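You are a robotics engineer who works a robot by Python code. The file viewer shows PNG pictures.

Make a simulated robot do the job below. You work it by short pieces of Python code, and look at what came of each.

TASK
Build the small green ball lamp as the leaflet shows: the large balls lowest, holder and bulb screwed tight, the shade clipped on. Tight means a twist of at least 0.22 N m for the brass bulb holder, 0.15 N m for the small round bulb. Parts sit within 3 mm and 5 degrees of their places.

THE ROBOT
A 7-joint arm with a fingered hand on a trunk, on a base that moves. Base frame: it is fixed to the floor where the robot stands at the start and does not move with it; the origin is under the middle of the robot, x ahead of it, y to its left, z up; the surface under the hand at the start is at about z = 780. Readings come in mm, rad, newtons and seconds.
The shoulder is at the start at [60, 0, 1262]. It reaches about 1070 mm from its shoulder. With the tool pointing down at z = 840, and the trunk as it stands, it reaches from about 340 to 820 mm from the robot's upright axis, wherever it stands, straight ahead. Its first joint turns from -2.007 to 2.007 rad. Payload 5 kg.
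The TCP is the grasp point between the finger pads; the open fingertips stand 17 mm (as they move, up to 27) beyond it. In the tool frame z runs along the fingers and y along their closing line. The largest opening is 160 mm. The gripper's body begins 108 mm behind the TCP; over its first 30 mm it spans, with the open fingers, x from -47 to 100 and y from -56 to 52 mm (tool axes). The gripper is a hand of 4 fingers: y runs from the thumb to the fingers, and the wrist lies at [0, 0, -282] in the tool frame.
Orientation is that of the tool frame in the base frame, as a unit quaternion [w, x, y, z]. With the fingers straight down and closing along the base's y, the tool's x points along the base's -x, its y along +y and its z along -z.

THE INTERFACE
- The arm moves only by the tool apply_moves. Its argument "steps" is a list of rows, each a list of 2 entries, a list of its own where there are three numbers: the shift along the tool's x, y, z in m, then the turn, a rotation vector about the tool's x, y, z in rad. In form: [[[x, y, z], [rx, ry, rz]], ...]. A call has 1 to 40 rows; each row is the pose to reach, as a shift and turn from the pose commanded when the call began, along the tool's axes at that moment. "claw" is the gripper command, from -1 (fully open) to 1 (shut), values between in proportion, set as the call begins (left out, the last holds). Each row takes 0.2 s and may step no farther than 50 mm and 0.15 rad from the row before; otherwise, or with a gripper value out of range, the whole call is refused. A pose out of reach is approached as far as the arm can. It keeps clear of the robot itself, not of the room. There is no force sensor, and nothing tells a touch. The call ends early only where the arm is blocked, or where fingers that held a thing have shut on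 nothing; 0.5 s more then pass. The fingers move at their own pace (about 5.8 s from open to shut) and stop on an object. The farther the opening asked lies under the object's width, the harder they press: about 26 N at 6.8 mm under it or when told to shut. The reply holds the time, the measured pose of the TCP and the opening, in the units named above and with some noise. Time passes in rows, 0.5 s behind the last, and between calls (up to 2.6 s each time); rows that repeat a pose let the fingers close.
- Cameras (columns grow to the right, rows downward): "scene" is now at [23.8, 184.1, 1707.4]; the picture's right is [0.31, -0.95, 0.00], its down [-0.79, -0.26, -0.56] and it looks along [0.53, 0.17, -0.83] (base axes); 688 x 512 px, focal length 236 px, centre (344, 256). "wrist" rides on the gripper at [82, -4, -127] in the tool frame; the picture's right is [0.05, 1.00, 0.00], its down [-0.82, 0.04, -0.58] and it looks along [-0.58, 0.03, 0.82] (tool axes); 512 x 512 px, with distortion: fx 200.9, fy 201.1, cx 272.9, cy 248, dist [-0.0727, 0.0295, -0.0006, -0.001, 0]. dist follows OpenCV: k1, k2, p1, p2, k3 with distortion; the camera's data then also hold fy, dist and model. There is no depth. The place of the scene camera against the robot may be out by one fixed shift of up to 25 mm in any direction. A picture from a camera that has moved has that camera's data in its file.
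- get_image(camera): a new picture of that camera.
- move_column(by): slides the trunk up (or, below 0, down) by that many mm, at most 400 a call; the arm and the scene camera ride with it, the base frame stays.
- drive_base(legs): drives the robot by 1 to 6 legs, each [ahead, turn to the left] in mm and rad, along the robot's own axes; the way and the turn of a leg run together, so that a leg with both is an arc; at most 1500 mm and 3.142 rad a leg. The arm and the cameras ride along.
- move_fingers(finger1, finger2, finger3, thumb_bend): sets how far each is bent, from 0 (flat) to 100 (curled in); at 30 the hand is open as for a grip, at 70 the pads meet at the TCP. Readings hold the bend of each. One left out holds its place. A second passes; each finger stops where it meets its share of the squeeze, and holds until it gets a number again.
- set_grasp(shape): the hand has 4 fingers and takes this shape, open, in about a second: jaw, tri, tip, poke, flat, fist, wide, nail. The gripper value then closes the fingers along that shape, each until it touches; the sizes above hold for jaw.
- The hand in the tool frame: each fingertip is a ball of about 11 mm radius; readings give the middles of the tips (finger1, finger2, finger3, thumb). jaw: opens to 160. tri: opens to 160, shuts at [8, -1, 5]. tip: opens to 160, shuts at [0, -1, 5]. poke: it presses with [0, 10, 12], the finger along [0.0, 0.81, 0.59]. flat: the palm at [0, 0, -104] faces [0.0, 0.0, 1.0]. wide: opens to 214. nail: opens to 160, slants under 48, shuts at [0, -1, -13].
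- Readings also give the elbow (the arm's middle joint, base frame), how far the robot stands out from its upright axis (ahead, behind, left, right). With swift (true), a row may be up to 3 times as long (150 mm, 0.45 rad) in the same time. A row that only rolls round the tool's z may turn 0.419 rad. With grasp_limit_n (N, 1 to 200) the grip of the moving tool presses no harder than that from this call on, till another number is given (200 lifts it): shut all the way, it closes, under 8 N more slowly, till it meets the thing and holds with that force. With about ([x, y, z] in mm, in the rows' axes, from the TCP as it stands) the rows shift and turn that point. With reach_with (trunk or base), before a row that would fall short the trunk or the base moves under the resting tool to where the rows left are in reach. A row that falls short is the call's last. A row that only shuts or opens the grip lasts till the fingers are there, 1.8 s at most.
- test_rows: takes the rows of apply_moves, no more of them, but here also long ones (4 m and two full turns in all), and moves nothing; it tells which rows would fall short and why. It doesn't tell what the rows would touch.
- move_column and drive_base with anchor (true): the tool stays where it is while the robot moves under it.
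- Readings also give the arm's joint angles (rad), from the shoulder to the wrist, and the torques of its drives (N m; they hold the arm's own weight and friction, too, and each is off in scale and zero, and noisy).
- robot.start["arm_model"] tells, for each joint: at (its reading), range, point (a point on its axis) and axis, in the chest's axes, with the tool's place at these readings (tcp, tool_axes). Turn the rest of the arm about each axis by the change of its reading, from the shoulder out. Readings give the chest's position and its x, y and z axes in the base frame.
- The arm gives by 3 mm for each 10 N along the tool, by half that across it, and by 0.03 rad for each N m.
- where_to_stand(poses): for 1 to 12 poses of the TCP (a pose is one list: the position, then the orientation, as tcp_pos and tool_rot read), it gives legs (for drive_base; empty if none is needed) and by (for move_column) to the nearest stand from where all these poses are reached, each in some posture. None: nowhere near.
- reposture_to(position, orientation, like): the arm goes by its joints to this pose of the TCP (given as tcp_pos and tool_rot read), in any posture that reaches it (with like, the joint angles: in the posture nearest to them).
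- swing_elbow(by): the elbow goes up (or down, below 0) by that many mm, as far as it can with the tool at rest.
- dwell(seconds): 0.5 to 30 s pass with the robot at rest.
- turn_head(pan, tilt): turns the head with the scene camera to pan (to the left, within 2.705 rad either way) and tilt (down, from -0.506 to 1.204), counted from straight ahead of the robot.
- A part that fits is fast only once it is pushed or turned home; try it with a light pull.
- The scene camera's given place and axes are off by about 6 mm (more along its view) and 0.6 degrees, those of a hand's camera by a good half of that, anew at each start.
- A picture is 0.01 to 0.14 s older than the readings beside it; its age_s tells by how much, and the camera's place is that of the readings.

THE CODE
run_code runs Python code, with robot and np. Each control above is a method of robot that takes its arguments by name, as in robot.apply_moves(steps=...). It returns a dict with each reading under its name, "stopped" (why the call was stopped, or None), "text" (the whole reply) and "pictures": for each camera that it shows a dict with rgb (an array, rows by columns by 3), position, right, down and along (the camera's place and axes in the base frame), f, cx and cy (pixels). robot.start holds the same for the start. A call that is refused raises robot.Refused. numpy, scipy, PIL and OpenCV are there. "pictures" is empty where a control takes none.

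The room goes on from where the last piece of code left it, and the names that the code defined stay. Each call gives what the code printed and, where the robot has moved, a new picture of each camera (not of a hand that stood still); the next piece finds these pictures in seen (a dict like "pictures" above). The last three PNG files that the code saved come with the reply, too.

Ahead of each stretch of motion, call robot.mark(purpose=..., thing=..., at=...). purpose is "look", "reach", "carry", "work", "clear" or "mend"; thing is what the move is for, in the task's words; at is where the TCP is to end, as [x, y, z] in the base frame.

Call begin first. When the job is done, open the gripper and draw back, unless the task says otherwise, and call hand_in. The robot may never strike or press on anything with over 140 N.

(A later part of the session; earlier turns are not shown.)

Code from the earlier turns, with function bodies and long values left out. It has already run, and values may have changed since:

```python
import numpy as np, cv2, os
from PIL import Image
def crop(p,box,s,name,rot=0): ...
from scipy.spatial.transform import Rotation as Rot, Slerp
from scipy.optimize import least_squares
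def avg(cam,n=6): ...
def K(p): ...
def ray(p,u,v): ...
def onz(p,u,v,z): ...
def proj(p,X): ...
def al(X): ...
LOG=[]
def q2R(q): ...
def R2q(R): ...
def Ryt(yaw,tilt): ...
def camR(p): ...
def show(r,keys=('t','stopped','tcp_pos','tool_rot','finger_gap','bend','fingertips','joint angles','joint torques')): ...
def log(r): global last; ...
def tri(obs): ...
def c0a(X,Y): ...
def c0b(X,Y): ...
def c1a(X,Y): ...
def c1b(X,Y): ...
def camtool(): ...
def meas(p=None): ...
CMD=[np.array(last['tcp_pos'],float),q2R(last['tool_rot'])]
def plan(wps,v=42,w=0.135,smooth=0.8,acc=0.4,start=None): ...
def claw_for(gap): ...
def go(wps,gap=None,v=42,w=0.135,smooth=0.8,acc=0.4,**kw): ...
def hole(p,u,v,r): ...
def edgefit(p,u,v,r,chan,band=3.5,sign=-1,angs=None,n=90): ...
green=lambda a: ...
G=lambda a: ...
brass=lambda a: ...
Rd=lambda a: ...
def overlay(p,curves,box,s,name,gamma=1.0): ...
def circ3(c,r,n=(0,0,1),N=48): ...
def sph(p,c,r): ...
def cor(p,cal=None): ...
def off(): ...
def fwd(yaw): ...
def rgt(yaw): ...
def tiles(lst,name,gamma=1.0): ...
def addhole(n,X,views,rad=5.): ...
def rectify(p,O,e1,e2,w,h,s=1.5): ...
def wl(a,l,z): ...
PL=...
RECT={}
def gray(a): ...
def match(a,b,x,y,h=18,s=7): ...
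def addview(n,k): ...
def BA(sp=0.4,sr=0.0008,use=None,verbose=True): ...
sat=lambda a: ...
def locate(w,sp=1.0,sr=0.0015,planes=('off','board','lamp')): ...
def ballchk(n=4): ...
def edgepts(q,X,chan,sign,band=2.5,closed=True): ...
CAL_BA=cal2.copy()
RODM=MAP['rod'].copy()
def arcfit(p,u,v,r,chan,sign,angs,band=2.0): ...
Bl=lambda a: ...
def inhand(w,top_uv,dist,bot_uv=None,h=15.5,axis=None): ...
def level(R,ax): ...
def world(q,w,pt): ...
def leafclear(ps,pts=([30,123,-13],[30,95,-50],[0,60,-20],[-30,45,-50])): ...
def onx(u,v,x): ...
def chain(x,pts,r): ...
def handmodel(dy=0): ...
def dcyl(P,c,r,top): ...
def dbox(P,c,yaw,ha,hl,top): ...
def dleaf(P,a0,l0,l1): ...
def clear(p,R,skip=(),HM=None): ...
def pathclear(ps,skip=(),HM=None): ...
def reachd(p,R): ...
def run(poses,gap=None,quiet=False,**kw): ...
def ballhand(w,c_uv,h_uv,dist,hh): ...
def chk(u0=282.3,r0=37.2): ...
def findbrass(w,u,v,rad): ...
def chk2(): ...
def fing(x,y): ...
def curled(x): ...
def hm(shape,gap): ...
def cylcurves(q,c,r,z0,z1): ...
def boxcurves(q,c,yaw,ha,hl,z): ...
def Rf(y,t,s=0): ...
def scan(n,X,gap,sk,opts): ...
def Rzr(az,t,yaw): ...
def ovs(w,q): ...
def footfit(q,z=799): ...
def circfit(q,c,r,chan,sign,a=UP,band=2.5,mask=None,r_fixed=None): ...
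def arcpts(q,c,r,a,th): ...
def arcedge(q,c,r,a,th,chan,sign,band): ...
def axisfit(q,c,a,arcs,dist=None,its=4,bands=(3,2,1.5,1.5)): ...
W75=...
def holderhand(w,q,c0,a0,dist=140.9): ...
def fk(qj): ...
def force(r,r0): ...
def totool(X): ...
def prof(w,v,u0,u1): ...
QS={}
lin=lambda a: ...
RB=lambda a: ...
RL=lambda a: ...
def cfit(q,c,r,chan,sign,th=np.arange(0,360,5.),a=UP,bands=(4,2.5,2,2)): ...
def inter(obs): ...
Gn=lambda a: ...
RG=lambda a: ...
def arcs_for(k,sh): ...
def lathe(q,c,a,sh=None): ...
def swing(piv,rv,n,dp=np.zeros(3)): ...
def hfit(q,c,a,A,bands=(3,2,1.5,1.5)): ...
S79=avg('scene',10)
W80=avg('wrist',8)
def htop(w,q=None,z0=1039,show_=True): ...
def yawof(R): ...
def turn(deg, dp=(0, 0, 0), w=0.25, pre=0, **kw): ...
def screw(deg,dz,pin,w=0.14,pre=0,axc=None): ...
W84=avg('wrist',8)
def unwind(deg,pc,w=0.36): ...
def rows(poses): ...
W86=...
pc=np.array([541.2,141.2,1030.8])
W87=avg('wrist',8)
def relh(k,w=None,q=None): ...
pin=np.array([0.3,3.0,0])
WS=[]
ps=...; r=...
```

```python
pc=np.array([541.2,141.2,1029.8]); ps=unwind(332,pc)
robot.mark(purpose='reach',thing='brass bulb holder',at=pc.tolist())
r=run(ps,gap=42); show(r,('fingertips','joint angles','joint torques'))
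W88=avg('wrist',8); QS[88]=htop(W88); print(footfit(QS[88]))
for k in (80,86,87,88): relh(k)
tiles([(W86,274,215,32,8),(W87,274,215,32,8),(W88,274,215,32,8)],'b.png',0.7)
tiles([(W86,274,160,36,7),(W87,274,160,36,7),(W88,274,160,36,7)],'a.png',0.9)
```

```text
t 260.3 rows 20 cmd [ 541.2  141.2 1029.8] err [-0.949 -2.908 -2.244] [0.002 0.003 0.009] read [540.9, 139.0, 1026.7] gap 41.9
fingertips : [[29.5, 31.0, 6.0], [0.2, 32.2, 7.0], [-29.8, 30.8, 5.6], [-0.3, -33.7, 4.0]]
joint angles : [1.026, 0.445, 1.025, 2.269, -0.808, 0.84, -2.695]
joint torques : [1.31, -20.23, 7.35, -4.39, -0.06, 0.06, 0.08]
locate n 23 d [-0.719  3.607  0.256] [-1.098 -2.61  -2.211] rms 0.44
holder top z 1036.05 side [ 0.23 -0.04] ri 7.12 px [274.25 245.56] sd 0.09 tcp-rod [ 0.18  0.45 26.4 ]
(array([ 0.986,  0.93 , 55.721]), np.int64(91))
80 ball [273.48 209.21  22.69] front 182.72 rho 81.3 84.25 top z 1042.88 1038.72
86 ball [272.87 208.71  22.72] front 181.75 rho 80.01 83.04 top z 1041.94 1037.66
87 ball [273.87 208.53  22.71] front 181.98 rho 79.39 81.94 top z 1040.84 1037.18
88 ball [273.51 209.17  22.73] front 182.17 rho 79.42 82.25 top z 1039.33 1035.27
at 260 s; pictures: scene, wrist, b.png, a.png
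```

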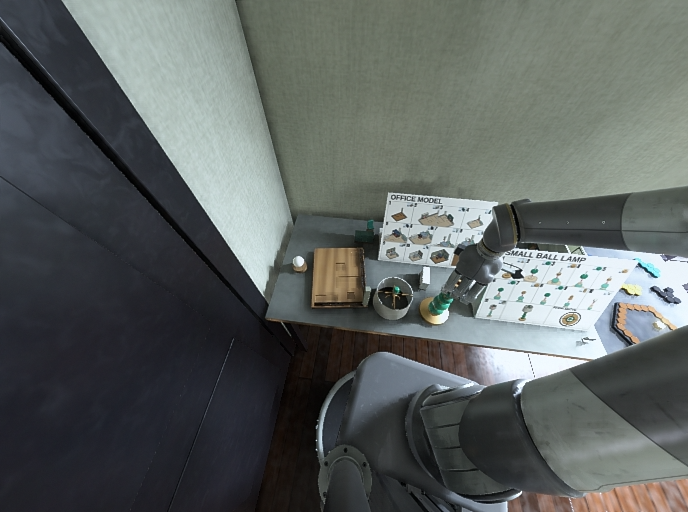

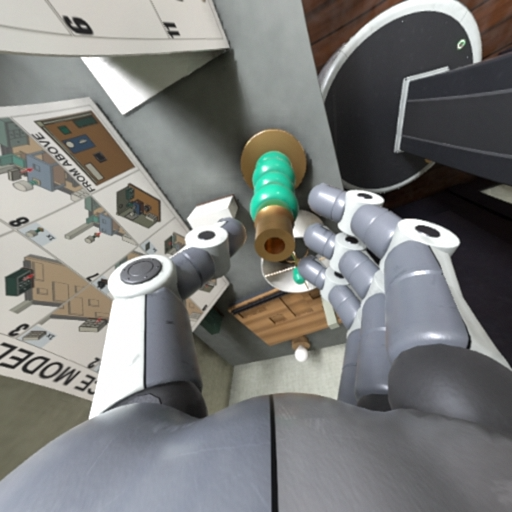

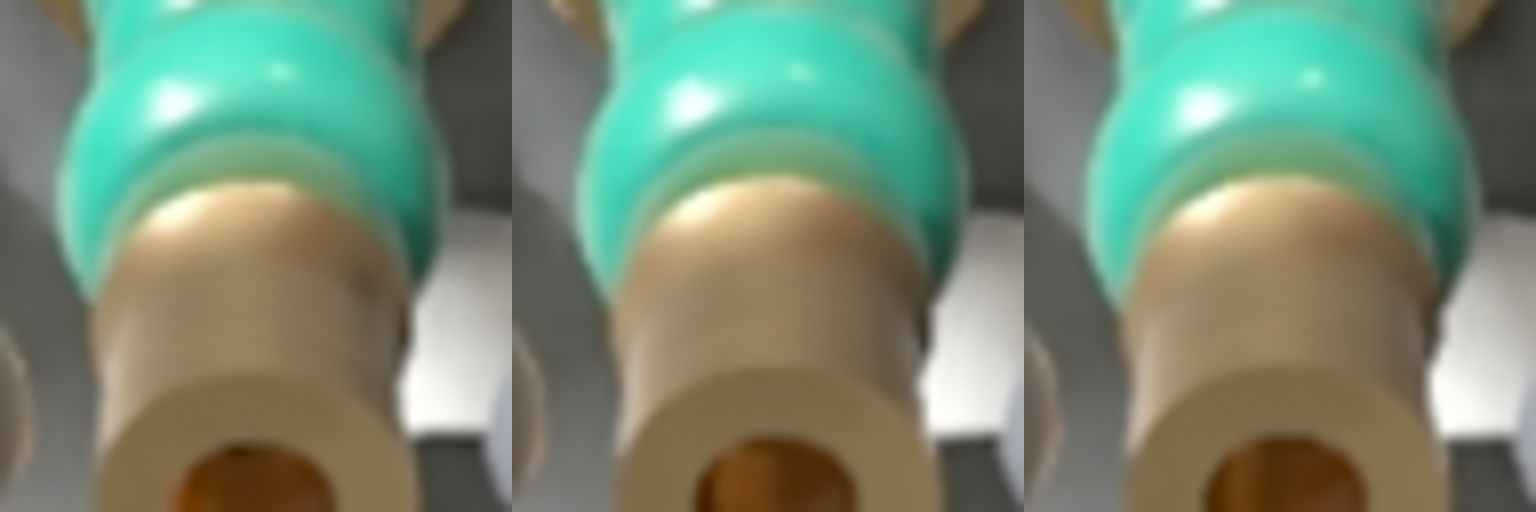

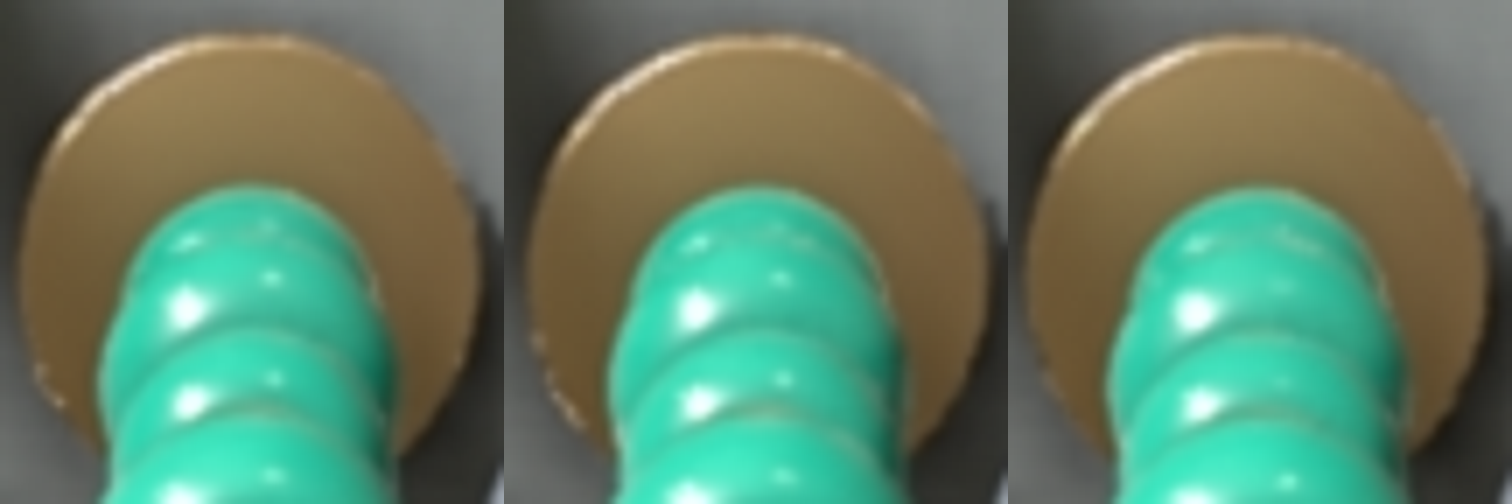

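```python
robot.mark(purpose='work',thing='brass bulb holder',at=[541,141.6,1029])
WS=[]
for i,deg in enumerate((83,83,83,83)):
    ps=screw(deg,-0.3,pin,w=0.147,pre=1 if i==0 else 0)
    r=run(ps,**(dict(claw=1.0,grasp_limit_n=20) if i==0 else {})); show(r,('fingertips','joint angles','joint torques'))
    w=avg('wrist',6); WS.append(w); q=htop(w,z0=1035); print(footfit(q))
    if r['joint torques'][6]>0.21 or r['stopped']: break
tiles([(w,274,225,44,4) for w in WS],'b.png',0.7)
```

```text
t 265.1 rows 12 cmd [ 541.185  138.385 1029.5  ] err [-0.55  -0.98  -2.955] [0.003 0.003 0.002] read [538.7, 137.9, 1026.4] gap 10.2
fingertips : [[29.4, -6.2, 2.0], [0.0, 24.5, 7.0], [-29.3, -1.4, 1.7], [0.6, -19.6, 2.8]]
joint angles : [0.801, 0.335, 0.747, 2.271, -0.567, 0.764, -1.419]
joint torques : [1.76, -23.87, 4.4, -7.06, -0.63, -1.24, 0.13]
locate n 49 d [-0.24   0.466  0.719] [-1.278 -0.22   0.127] rms 0.2
holder top z 1035.88 side [-0.    0.24] ri 7.34 px [279.8 245.4] sd 0.18 tcp-rod [ 0.56 -3.56 25.93]
(array([ 1.506,  0.338, 55.543]), np.int64(90))
t 267.6 rows 11 cmd [ 538.206  141.048 1029.2  ] err [-0.954  0.95  -3.341] [ 0.005 -0.008 -0.   ] read [537.6, 142.6, 1027.2] gap 8.7
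fingertips : [[29.4, -6.2, 2.0], [0.0, 24.5, 7.0], [-30.4, -2.5, 1.5], [-0.1, -19.8, 3.8]]
joint angles : [0.522, 0.269, 0.44, 2.286, -0.374, 0.714, -0.11]
joint torques : [4.26, -23.85, 0.35, -5.29, -0.84, -0.21, 0.18]
locate n 14 d [-1.386 -2.36   1.41 ] [-1.592 -0.603 -1.467] rms 0.15
holder top z 1036.68 side [-0.39 -0.06] ri 7.24 px [279.93 245.01] sd 0.07 tcp-rod [-4.04 -1.85 26.04]
(array([ 0.543, -1.233, 55.69 ]), np.int64(91))
t 270.2 rows 11 cmd [ 540.485  144.329 1028.9  ] err [ 1.879 -1.897 -1.776] [ 0.002 -0.005 -0.002] read [540.9, 144.5, 1026.8] gap 8.0
fingertips : [[29.5, -7.4, 2.3], [0.0, 24.3, 6.6], [-30.4, -2.5, 1.5], [0.2, -20.8, 3.0]]
joint angles : [0.286, 0.262, 0.194, 2.271, -0.262, 0.71, 1.248]
joint torques : [4.09, -23.9, 0.14, -3.43, -0.68, 0.78, 0.03]
locate: few points 2
holder top z 1030.44 side [ 0.51 -2.14] ri 7.27 px [278.23 245.07] sd 0.08 tcp-rod [ 2.5   1.15 25.76]
(array([ 2.762, -1.524, 55.893]), np.int64(86))
t 272.7 rows 11 cmd [ 544.02   142.466 1028.6  ] err [ 1.44  -1.686 -2.282] [ 0.    -0.002  0.004] read [543.7, 140.0, 1026.6] gap 7.8
fingertips : [[29.5, -7.4, 2.3], [0.0, 24.3, 6.6], [-30.4, -2.5, 1.5], [0.2, -20.8, 3.0]]
joint angles : [0.014, 0.264, -0.105, 2.265, -0.138, 0.712, 2.571]
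joint torques : [0.31, -25.1, 1.93, -3.87, 0.3, 0.62, -0.01]
locate n 13 d [-2.405  1.225  1.713] [-2.286 -1.118  4.286] rms 0.12
holder top z 1033.88 side [0.18 0.07] ri 7.32 px [278.22 245.03] sd 0.09 tcp-rod [ 3.    0.32 26.46]
(array([ 0.346, -0.223, 55.679]), np.int64(87))
at 273 s; pictures: scene, wrist, b.png
```

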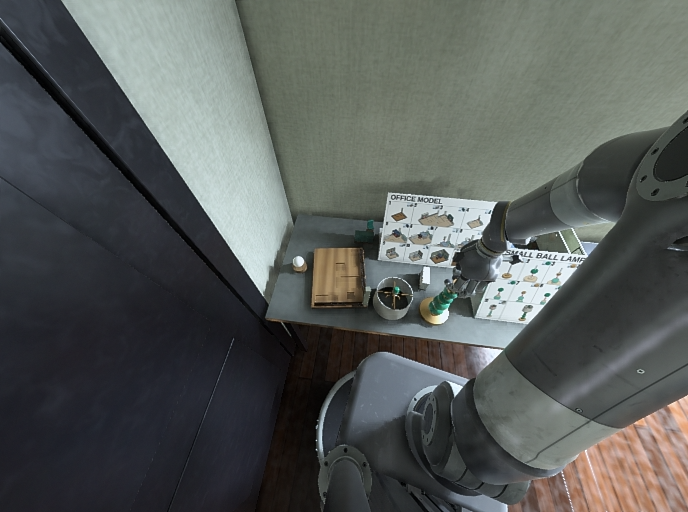

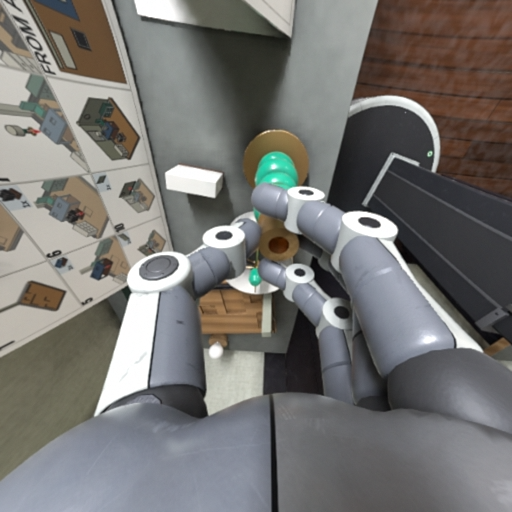

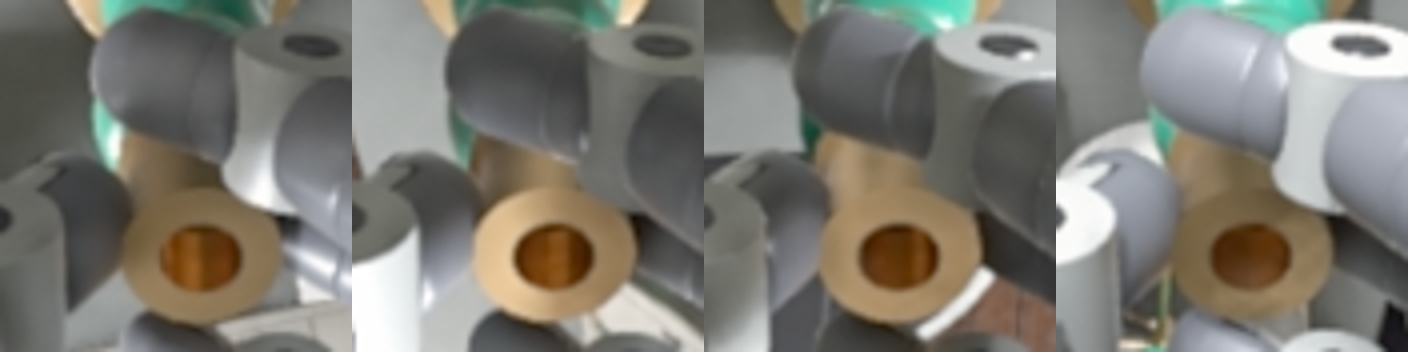

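```python
pc=np.array([541.2,141.2,1028.2]); ps=unwind(332,pc)
robot.mark(purpose='reach',thing='brass bulb holder',at=pc.tolist())
r=run(ps,gap=42); show(r,('fingertips','joint angles','joint torques'))
W89=avg('wrist',8); QS[89]=htop(W89,z0=1034); print(footfit(QS[89])); relh(89)
robot.mark(purpose='work',thing='brass bulb holder',at=[541,141.6,1027.5])
WS=[]
for i,deg in enumerate((83,83)):
    ps=screw(deg,-0.35,pin,w=0.147,pre=1 if i==0 else 0)
    r=run(ps,**(dict(claw=1.0,grasp_limit_n=20) if i==0 else {})); show(r,('fingertips','joint angles','joint torques'))
    w=avg('wrist',6); WS.append(w); q=htop(w,z0=1034); print(footfit(q))
    if r['joint torques'][6]>0.21 or r['stopped']: break
tiles([(w,274,225,44,6) for w in [W89]+WS],'b.png',0.7)
```

```text
t 278.1 rows 20 cmd [ 541.2  141.2 1028.2] err [-0.729 -3.424 -2.663] [0.001 0.005 0.005] read [540.5, 139.5, 1026.1] gap 41.9
fingertips : [[30.4, 31.2, 6.0], [0.3, 31.9, 7.8], [-29.6, 31.4, 6.0], [0.4, -33.8, 4.2]]
joint angles : [1.035, 0.454, 1.035, 2.269, -0.824, 0.845, -2.681]
joint torques : [1.28, -21.01, 7.82, -4.64, -0.08, -0.12, 0.0]
locate n 18 d [-0.042  2.13   2.296] [1.771 1.199 0.719] rms 71.05
holder top z 1034.31 side [ 0.93 -0.14] ri 7.43 px [273.94 245.81] sd 0.1 tcp-rod [ 0.36 -1.15 26.6 ]
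(array([ 0.429,  0.42 , 55.958]), np.int64(91))
89 ball [273.13 210.02  22.88] front 182.98 rho 80.34 83.32 top z 1038.59 1034.33
t 282.7 rows 12 cmd [ 541.185  138.385 1027.85 ] err [-2.306 -2.879 -4.26 ] [0.007 0.005 0.002] read [538.4, 138.2, 1025.0] gap 11.6
fingertips : [[30.5, 0.2, 1.9], [-0.4, 26.1, 6.5], [-29.5, -0.6, 2.1], [0.3, -19.4, 3.4]]
joint angles : [0.787, 0.339, 0.728, 2.269, -0.555, 0.759, -1.431]
joint torques : [1.31, -24.1, 4.67, -6.43, -0.31, -1.37, 0.1]
locate n 46 d [1.619 1.662 1.603] [-0.252 -1.076 -0.452] rms 0.14
holder top z 1034.52 side [-0.01  0.23] ri 7.27 px [280.78 245.64] sd 0.2 tcp-rod [ 0.77 -4.18 23.92]
(array([ 1.745,  0.325, 55.546]), np.int64(90))
t 285.2 rows 11 cmd [ 538.206  141.048 1027.5  ] err [-0.544  0.227 -3.356] [ 0.007 -0.002  0.004] read [538.0, 141.9, 1025.0] gap 11.1
fingertips : [[30.0, -0.7, 1.5], [-0.4, 26.1, 6.5], [-29.8, -1.2, 2.3], [0.3, -19.4, 3.4]]
joint angles : [0.534, 0.278, 0.452, 2.283, -0.38, 0.716, -0.11]
joint torques : [3.55, -26.05, 0.59, -6.0, -0.69, -0.65, 0.3]
locate n 13 d [-1.52  -1.912  1.6  ] [-1.358 -0.488 -0.88 ] rms 0.15
holder top z 1035.86 side [0.42 0.06] ri 7.27 px [280.69 245.26] sd 0.07 tcp-rod [-3.73 -2.1  24.5 ]
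(array([ 0.536, -1.282, 55.803]), np.int64(92))
at 285 s; pictures: scene, wrist, b.png
```

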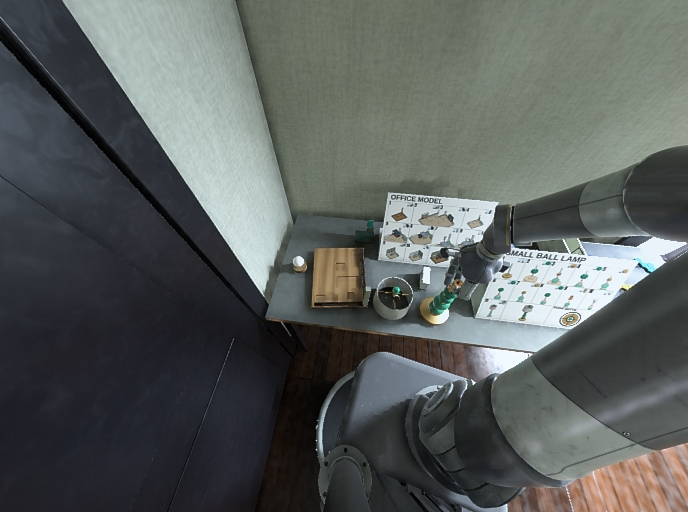

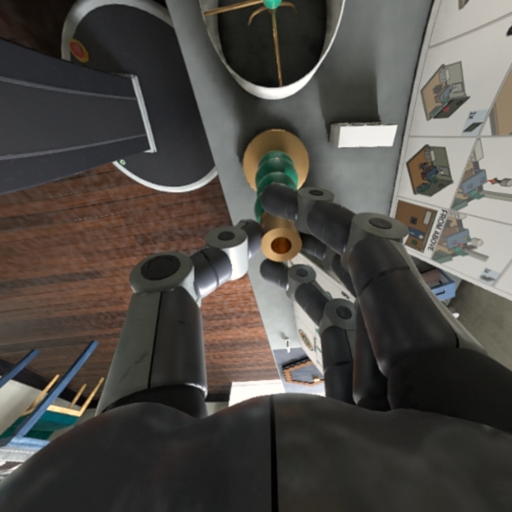

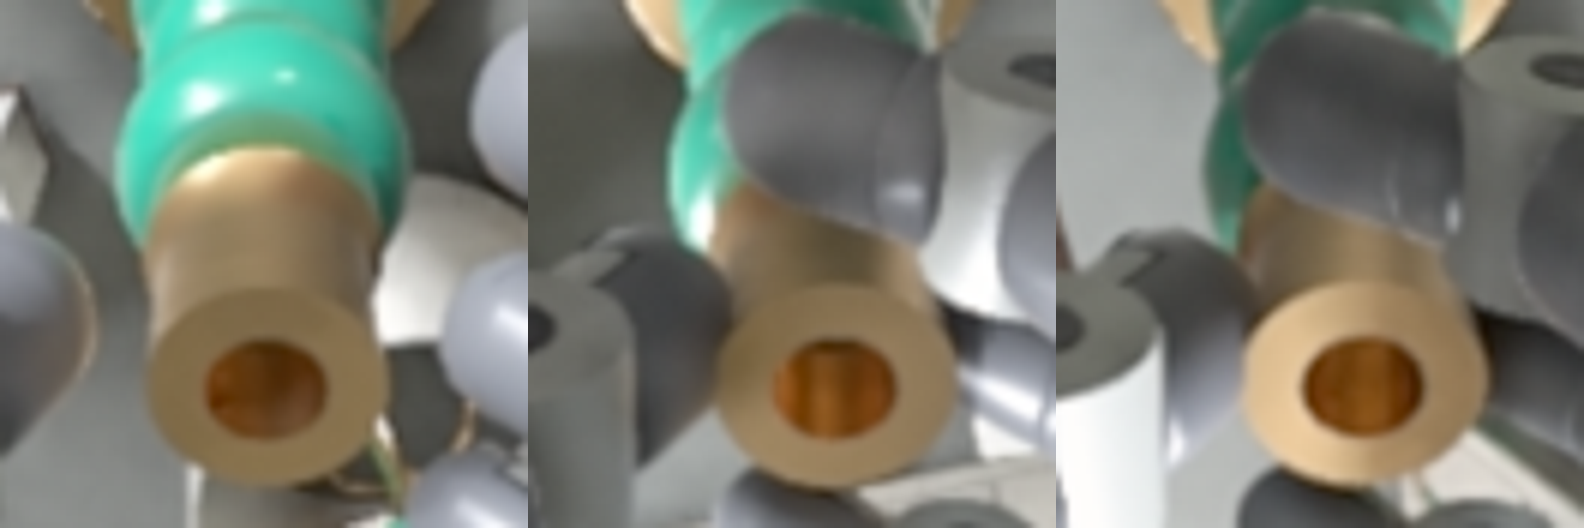

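```python
pin=np.array([0.3,3.4,0])
r=run(screw(20,0,pin,w=0.08),claw=1.0,grasp_limit_n=26); show(r,('fingertips','joint angles','joint torques'))
w=avg('wrist',6); WS.append(w); q=htop(w,z0=1034); print(footfit(q))
tiles([(w,274,225,44,6) for w in WS[-2:]],'b.png',0.7)
```

```text
t 286.9 rows 6 cmd [ 537.888  142.223 1027.5  ] err [ 0.549  0.347 -1.092] [ 0.002 -0.003  0.008] read [538.4, 144.1, 1026.3] gap 6.5
fingertips : [[30.7, -5.6, 1.1], [0.6, 27.3, 6.3], [-29.4, -5.2, 1.3], [-0.3, -17.9, 3.5]]
joint angles : [0.461, 0.269, 0.379, 2.283, -0.349, 0.71, 0.215]
joint torques : [4.09, -23.73, -0.25, -4.5, -0.8, 0.63, 0.38]
locate n 6 d [-1.897 -1.396  0.932] [ 0.234  0.598 -3.073] rms 0.14
holder top z 1035.8 side [ 1.92 -0.37] ri 7.28 px [282.21 244.84] sd 0.09 tcp-rod [-3.64 -0.01 25.97]
(array([ 1.643, -1.097, 55.861]), np.int64(90))
at 287 s; pictures: scene, wrist, b.png
```

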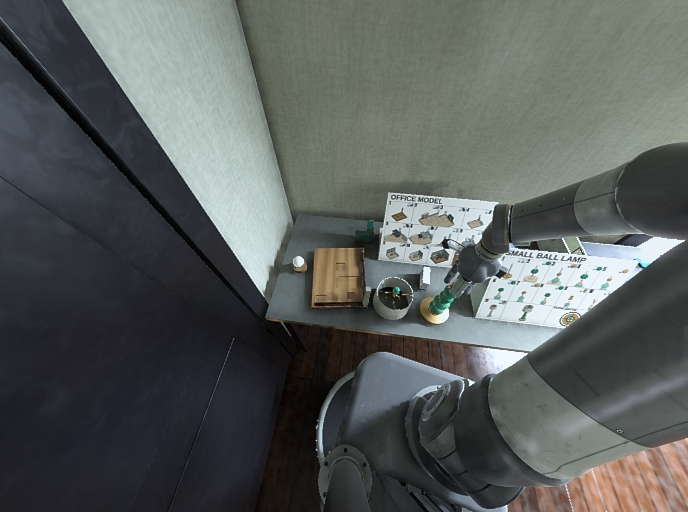

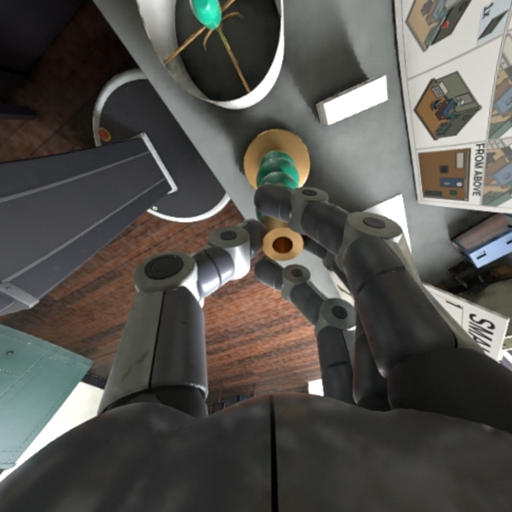

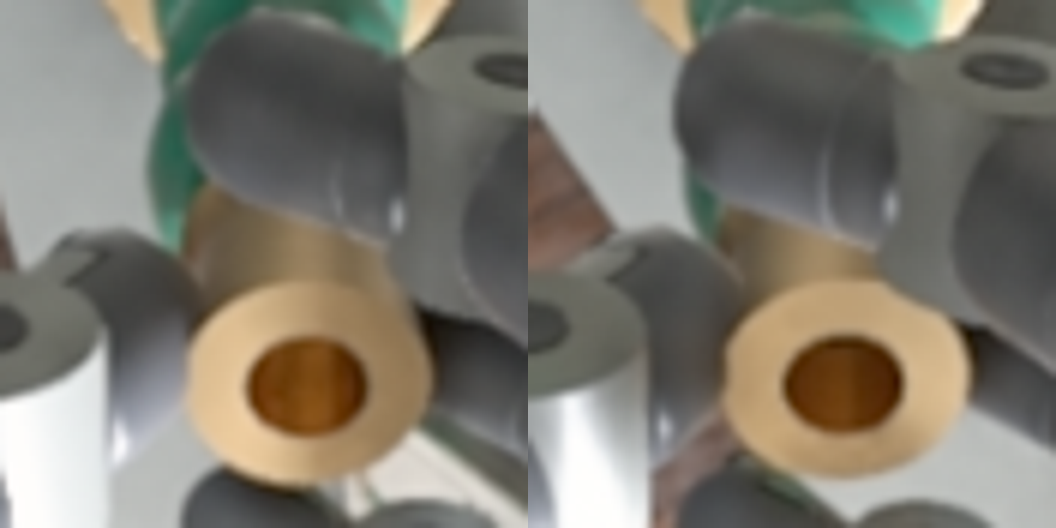

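```python
pin=np.array([0.5,4.9,0])
r=run(screw(15,0,pin,w=0.07)); show(r,('fingertips','joint angles','joint torques'))
w=avg('wrist',6); WS.append(w); q=htop(w,z0=1034); print(footfit(q))
tiles([(w,274,225,44,6) for w in WS[-3:]],'b.png',0.7)
```

```text
t 288.1 rows 5 cmd [ 536.858  143.726 1027.5  ] err [ 2.448 -2.873 -2.565] [-0.002 -0.007  0.009] read [538.9, 140.1, 1025.2] gap 6.1
fingertips : [[30.7, -5.6, 1.1], [1.0, 27.9, 6.9], [-29.4, -5.2, 1.3], [-0.3, -15.6, 3.6]]
joint angles : [0.408, 0.264, 0.321, 2.283, -0.328, 0.705, 0.459]
joint torques : [0.01, -22.2, 4.28, -2.91, 0.84, 1.94, 0.35]
locate: few points 2
holder top z 1033.11 side [-0.71  0.41] ri 6.36 px [273.77 245.27] sd 1.05 tcp-rod [-0.56 -0.43 23.58]
(array([ 4.422, -3.605, 55.702]), np.int64(66))
at 288 s; pictures: scene, wrist, b.png
```

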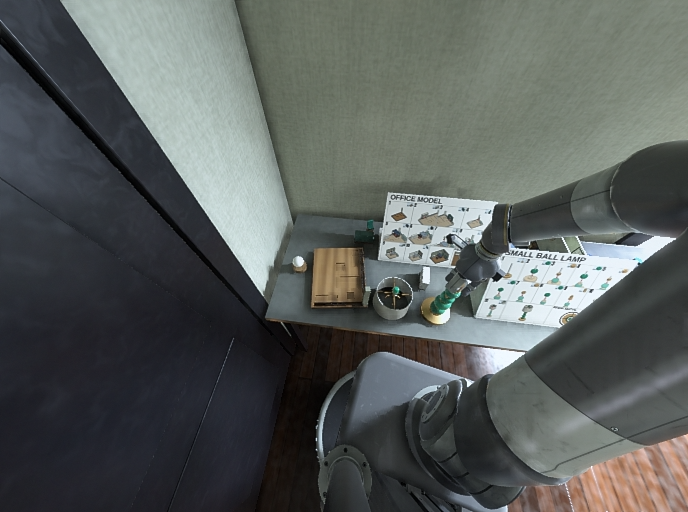

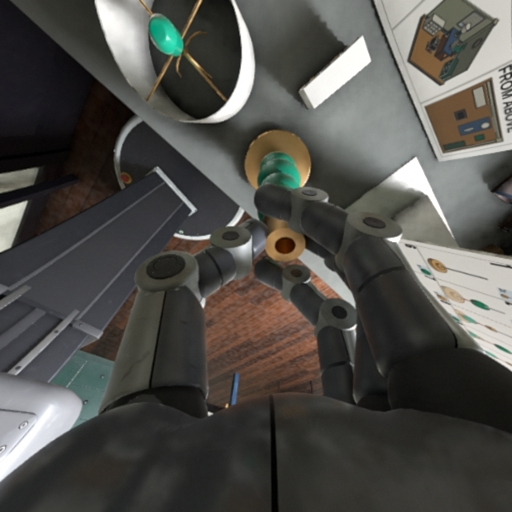

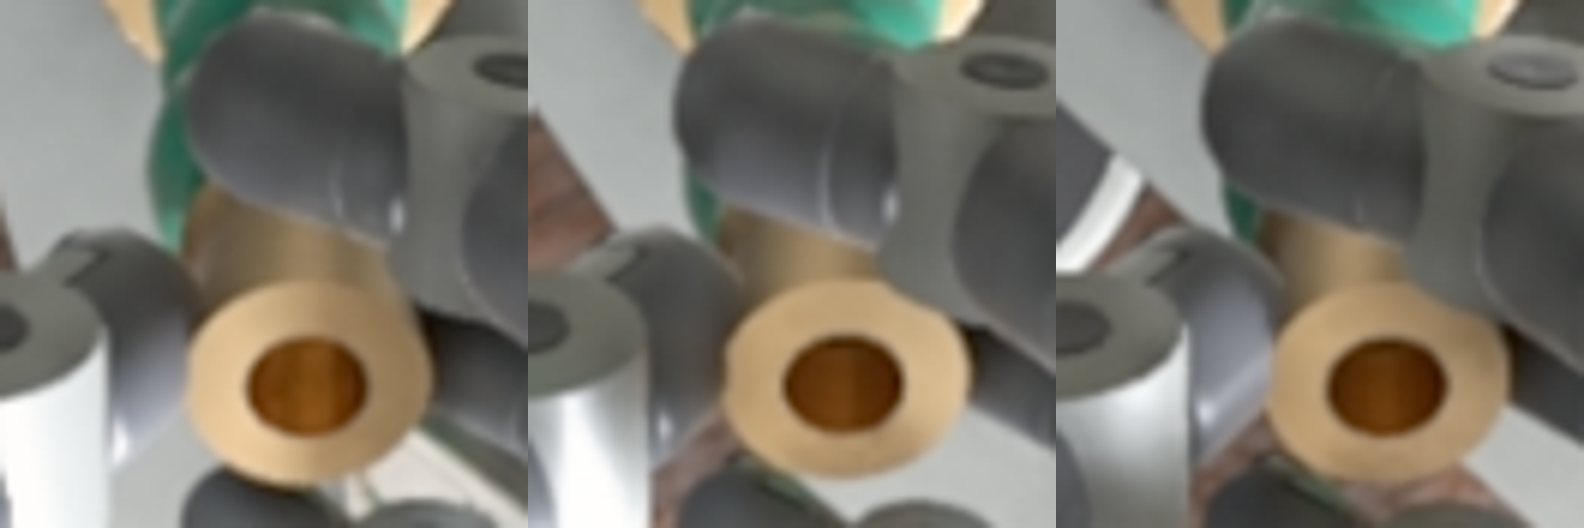

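```python
W90=WS[-1]; S90=avg('scene',10)
def wl_(r):
    qj=r['joint angles']; J=fk(qj)[1]; t=np.array(r['joint torques']); 
    A=J[4:7][:,[0,1,5]]; x=np.linalg.solve(A,t[4:7]-[-0.07,0,0.05])   # what the hand exerts: Fx,Fy,Mz (chest axes)
    return x
for r,p in LOG[-26:]:
    pm,Rm=meas(p); x=wl_(r); y=yawof(Rm); F=np.array([x[0],x[1],0]); print(r['t'],round(y),'F tool',(Rm.T@F)[:2].round(1),'world',F[:2].round(1),'j7',r['joint torques'][6],'pos',pm.round(1),'thumb,f2',r['fingertips'][3][1],r['fingertips'][1][1])
tiles([(S79,438,305,26,14),(S90,438,305,26,14)],'a.png')
tiles([(W84,290,130,90,4),(W90,290,130,90,4)],'b.png')
for w in (W84,W90):
    q=cor(w,CAL_BA); c,rr,sd=cfit(q,np.r_[RODM[:2]+[3,-1],799],56,brass,-1,th=np.arange(-130,131,4.),bands=(5,3,2,2)); print(c-RODM,rr,sd)
```

```text
202.1 -121 F tool [-2.2  0.1] world [1.1 2. ] j7 0.05 pos [ 542.3  139.5 1026.3] thumb,f2 -21.7 20.7
202.8 -121 F tool [-2.1 -0.3] world [1.3 1.7] j7 0.14 pos [ 541.8  138.4 1023.3] thumb,f2 -22.9 21.7
205.3 -121 F tool [-7.1 -0.1] world [4.3 7. ] j7 0.0 pos [ 535.5  131.2 1020.6] thumb,f2 -22.9 21.7
209.0 -118 F tool [0.4 0. ] world [-0.2 -0.4] j7 0.06 pos [ 539.4  138.5 1031. ] thumb,f2 -37.4 34.3
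210.7 -118 F tool [-0.5  0.2] world [0.1 0.5] j7 0.04 pos [ 540.8  139.2 1030.9] thumb,f2 -26.8 24.7
213.0 172 F tool [-2.7  4.6] world [3.3 4.2] j7 0.05 pos [ 538.2  138.7 1030.8] thumb,f2 -20.8 24.7
216.4 57 F tool [-2.2  5. ] world [ 3.  -4.6] j7 0.17 pos [ 537.4  142.5 1028.7] thumb,f2 -20.6 25.8
220.3 -78 F tool [1.9 0.7] world [-0.3 -2. ] j7 0.02 pos [ 543.9  143.2 1028.5] thumb,f2 -20.2 25.1
225.6 -103 F tool [-0.2 -0.6] world [0.6 0. ] j7 0.1 pos [ 538.8  139.2 1028.6] thumb,f2 -34.4 32.2
231.2 147 F tool [-4.6 -1.1] world [ 3.2 -3.4] j7 0.05 pos [ 535.9  139.8 1028.4] thumb,f2 -19.2 26.5
234.7 37 F tool [-5.1  0.4] world [-3.8 -3.4] j7 0.07 pos [ 538.5  144.5 1027.9] thumb,f2 -19.9 26.5
238.0 -75 F tool [-3.1  0.1] world [-0.9  3. ] j7 0.12 pos [ 544.3  140.4 1027.8] thumb,f2 -21.8 25.1
243.3 -103 F tool [0.3 0.3] world [-0.4 -0.2] j7 0.01 pos [ 539.2  139.8 1027.8] thumb,f2 -34.2 32.5
248.5 147 F tool [-6.9  0.7] world [ 6.2 -3.2] j7 0.18 pos [ 537.2  137.5 1027.5] thumb,f2 -19.3 26.3
251.8 37 F tool [-5.4  2.3] world [-2.9 -5. ] j7 0.14 pos [ 541.   143.7 1028.2] thumb,f2 -21.4 24.9
255.1 -75 F tool [-3.   0.9] world [-1.7  2.7] j7 0.1 pos [ 544.3  139.7 1027.9] thumb,f2 -21.4 24.9
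260.3 -103 F tool [0.2 0.1] world [-0.2 -0.1] j7 0.08 pos [ 540.2  138.3 1027.6] thumb,f2 -33.7 32.2
265.1 174 F tool [-5.5 -2. ] world [ 5.3 -2.6] j7 0.13 pos [ 540.6  137.4 1026.6] thumb,f2 -19.6 24.5
267.6 91 F tool [-5.4  0.4] world [ 0.5 -5.4] j7 0.18 pos [ 537.3  142.  1025.9] thumb,f2 -19.8 24.5
270.2 8 F tool [-4.5  2.9] world [-4.1 -3.5] j7 0.03 pos [ 542.4  142.4 1027.2] thumb,f2 -20.8 24.3
272.7 -75 F tool [-3.3  1. ] world [-1.8  2.9] j7 -0.01 pos [ 545.4  140.8 1026.3] thumb,f2 -20.8 24.3
278.1 -103 F tool [-0.4 -0.3] world [0.3 0.3] j7 0.0 pos [ 540.4  137.8 1025.6] thumb,f2 -33.8 31.9
282.7 174 F tool [-5.7  0.1] world [ 5.7 -0.5] j7 0.1 pos [ 538.9  135.5 1023.6] thumb,f2 -19.4 26.1
285.2 91 F tool [-5.   2.5] world [ 2.6 -4.9] j7 0.3 pos [ 537.7  141.3 1024.1] thumb,f2 -19.4 26.1
286.9 71 F tool [-6.9 -0.7] world [-2.8 -6.3] j7 0.38 pos [ 538.4  142.6 1026.4] thumb,f2 -17.9 27.3
288.1 57 F tool [-0.4 -7.9] world [-6.8  4. ] j7 0.35 pos [ 539.3  140.9 1024.9] thumb,f2 -15.6 27.9
[   2.493    1.908 -202.36 ] 55.40910026120058 0.2116427519438357
[   5.877   -4.741 -202.36 ] 55.43321608485924 0.2077586396226498
at 288 s; pictures: a.png, b.png
```

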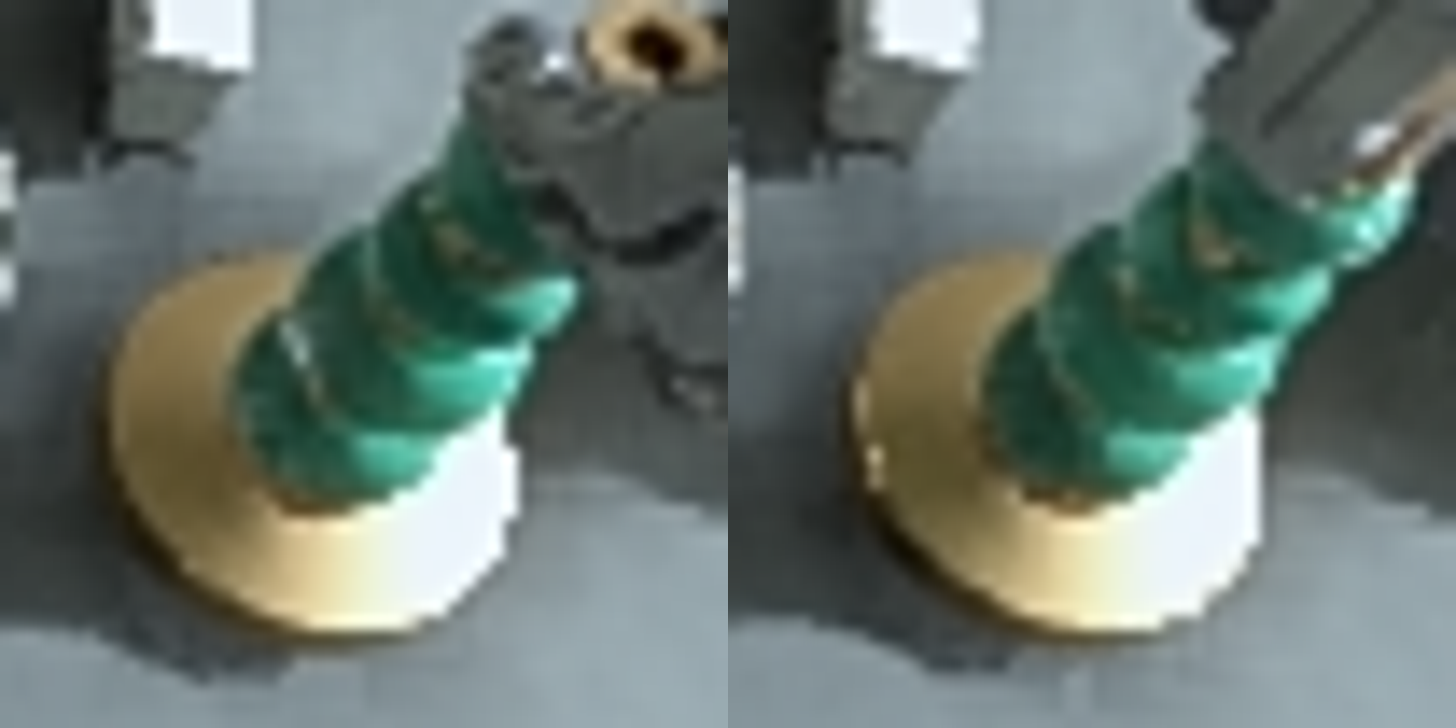

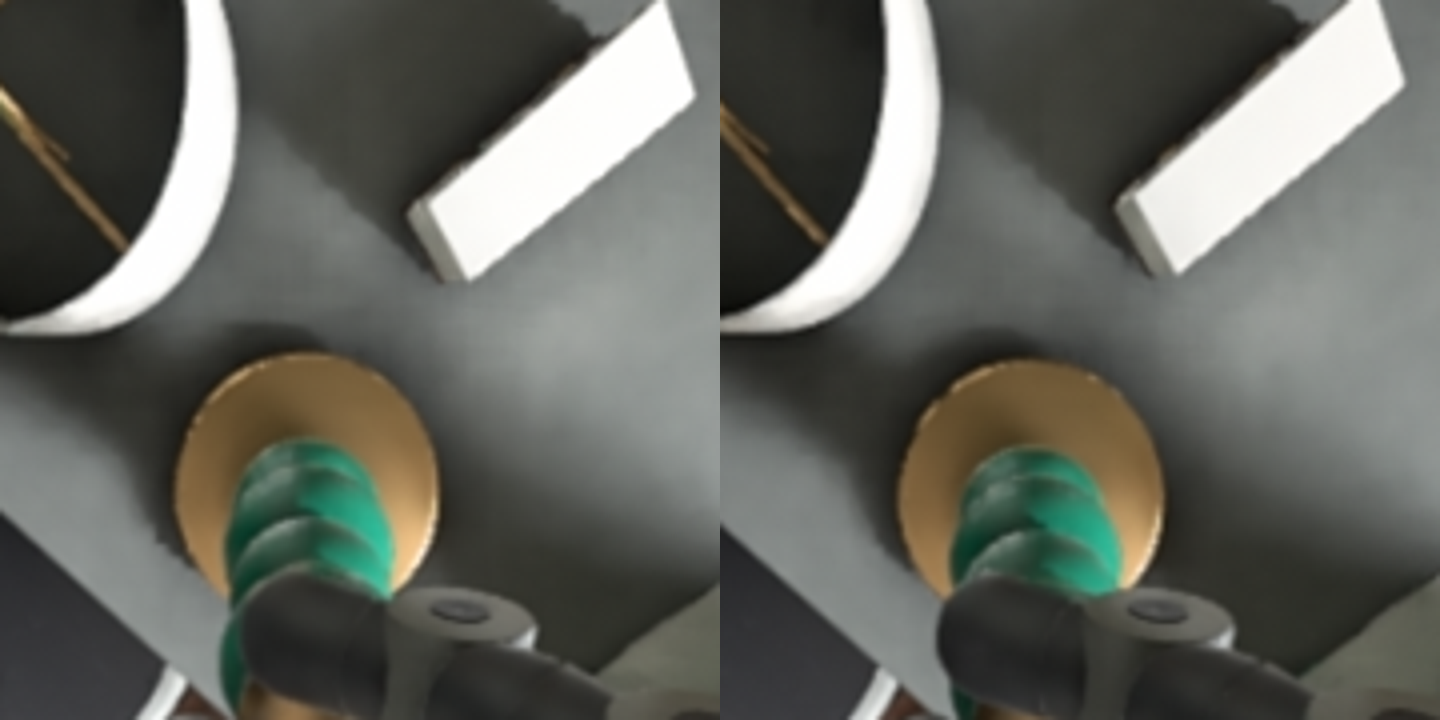

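```python
pin=np.array([0.,7.7,0]); p1=np.array([539.6,142.3,1023.0]); AXC=(p1+CMD[1]@pin)[:2]
R0=CMD[1]; ps=[(CMD[0]+(p1-CMD[0])*t,R0) for t in (0.35,0.75,1)]
for a_ in (2,6,10,14,16):
    R=R0@Rot.from_rotvec([0,0,np.radians(a_)]).as_matrix(); ps.append((np.r_[AXC-(R@pin)[:2],p1[2]],R))
robot.mark(purpose='work',thing='brass bulb holder',at=ps[-1][0].round(1).tolist())
r0=last; r=run(ps); show(r,('fingertips','joint angles','joint torques')); print(wl_(r),force(r,r0))
W91=avg('wrist',6)
q=cor(W91,CAL_BA); c,rr,sd=cfit(q,np.r_[RODM[:2]+[6,-4],799],56,brass,-1,th=np.arange(-130,131,4.),bands=(5,3,2,2)); print(c-RODM,rr,sd)
tiles([(w,274,225,44,6) for w in (W90,W91)],'b.png',0.7)
```

```text
t 290.0 rows 8 cmd [ 541.034  143.893 1023.   ] err [ 0.765 -2.96   1.314] [ 0.001 -0.005  0.006] read [540.4, 141.4, 1024.5] gap 6.6
fingertips : [[30.7, -5.6, 1.1], [1.0, 27.9, 6.9], [-29.4, -5.2, 1.3], [0.2, -16.4, 4.3]]
joint angles : [0.353, 0.269, 0.262, 2.274, -0.3, 0.703, 0.712]
joint torques : [0.11, -19.38, 3.11, -3.22, 0.69, -0.04, 0.48]
[ 1.533  2.54  -0.43 ] [-7.758  1.858 16.062  0.014  0.077  0.126]
[   5.896   -6.016 -202.36 ] 55.785285587046914 0.19202744092908408
at 290 s; pictures: scene, wrist, b.png
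```

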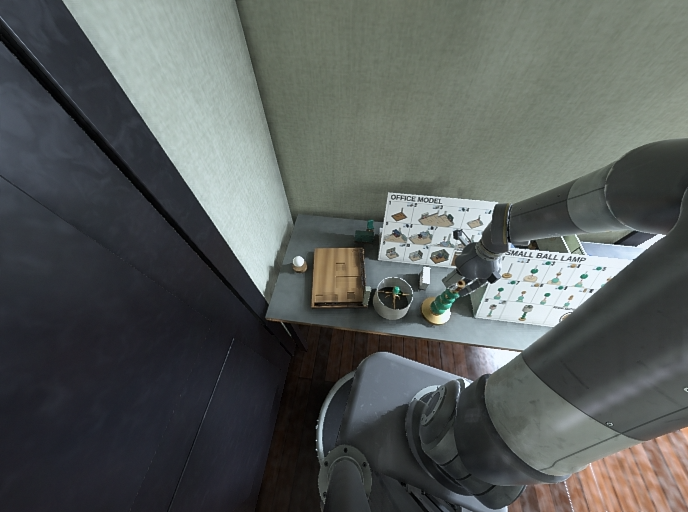

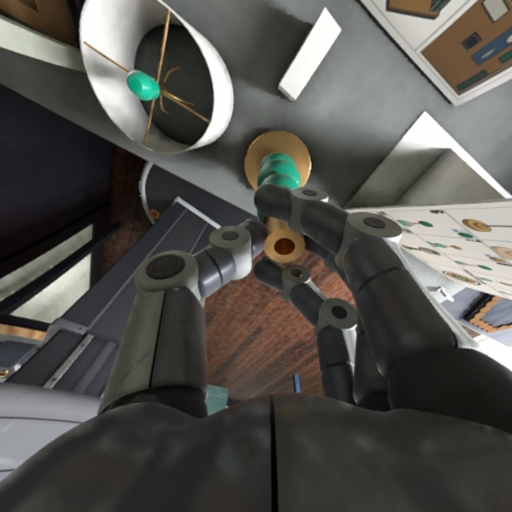

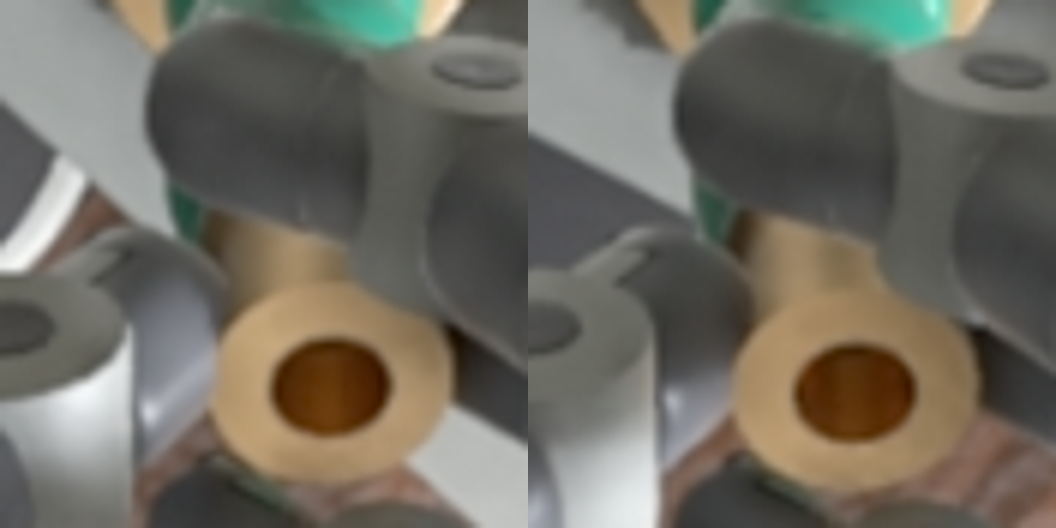

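```python
print(list(RECT.keys())[:60]); print(PL['lamp'])
B0=np.array([546,723,832.]); cand=[]
for i,(r,p) in enumerate(LOG):
    q=cor(p,CAL_BA); d=B0-q['position']
    if d@q['along']>0.55*np.linalg.norm(d):
        u,v=proj(q,B0)[0]
        if 25<u<490 and 25<v<400: cand.append((round(np.linalg.norm(d)),i,int(u),int(v)))
cand.sort(); print(cand[:30])
sel=cand[:12]; ims=[]
for D,i,u,v in sel:
    h=int(60*201/D); im=Image.fromarray((255*(LOG[i][1]['rgb']/255.)**0.9).astype(np.uint8)).crop((u-h,v-h,u+h,v+h)).resize((330,330),Image.BICUBIC); ims.append(np.array(im))
Image.fromarray(np.vstack([np.hstack(ims[i:i+4]) for i in (0,4,8)])).save('a.png')
crop(W75,(0,0,220,130),5,'b.png',180); crop(W80,(0,0,220,130),5,'c.png',180)
```

```text
[('off', 'W2'), ('off', 'W8'), ('off', 'W9'), ('lamp', 'W0'), ('lamp', 'W1'), ('lamp', 'W2'), ('board', 'W2'), ('board', 'W8'), ('board', 'W9'), ('off', 'W10'), ('board', 'W10'), ('lamp', 'W16')]
(array([ 716.056,   16.04 , 1049.621]), array([ 0.222, -0.975, -0.   ]), array([-0.477, -0.108, -0.872]), 420, 305, ['W0', 'W1', 'W2'])
[(110, 62, 182, 164), (110, 63, 182, 164), (130, 61, 198, 158), (139, 64, 193, 152), (184, 59, 219, 146), (185, 60, 219, 147), (214, 6, 137, 395), (214, 7, 137, 395), (214, 8, 137, 395), (269, 4, 185, 349), (269, 5, 185, 350), (635, 11, 150, 92), (672, 12, 165, 67), (692, 38, 141, 37), (694, 54, 139, 34), (695, 14, 143, 38), (698, 46, 134, 28), (701, 13, 147, 46), (701, 37, 144, 46), (702, 53, 144, 40), (734, 96, 226, 350), (734, 109, 216, 351), (735, 93, 350, 345), (735, 100, 218, 351), (736, 92, 350, 345), (736, 104, 217, 350), (738, 101, 302, 354), (739, 97, 301, 353), (739, 105, 301, 354), (739, 110, 301, 355)]
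at 290 s; pictures: a.png, b.png, c.png
```

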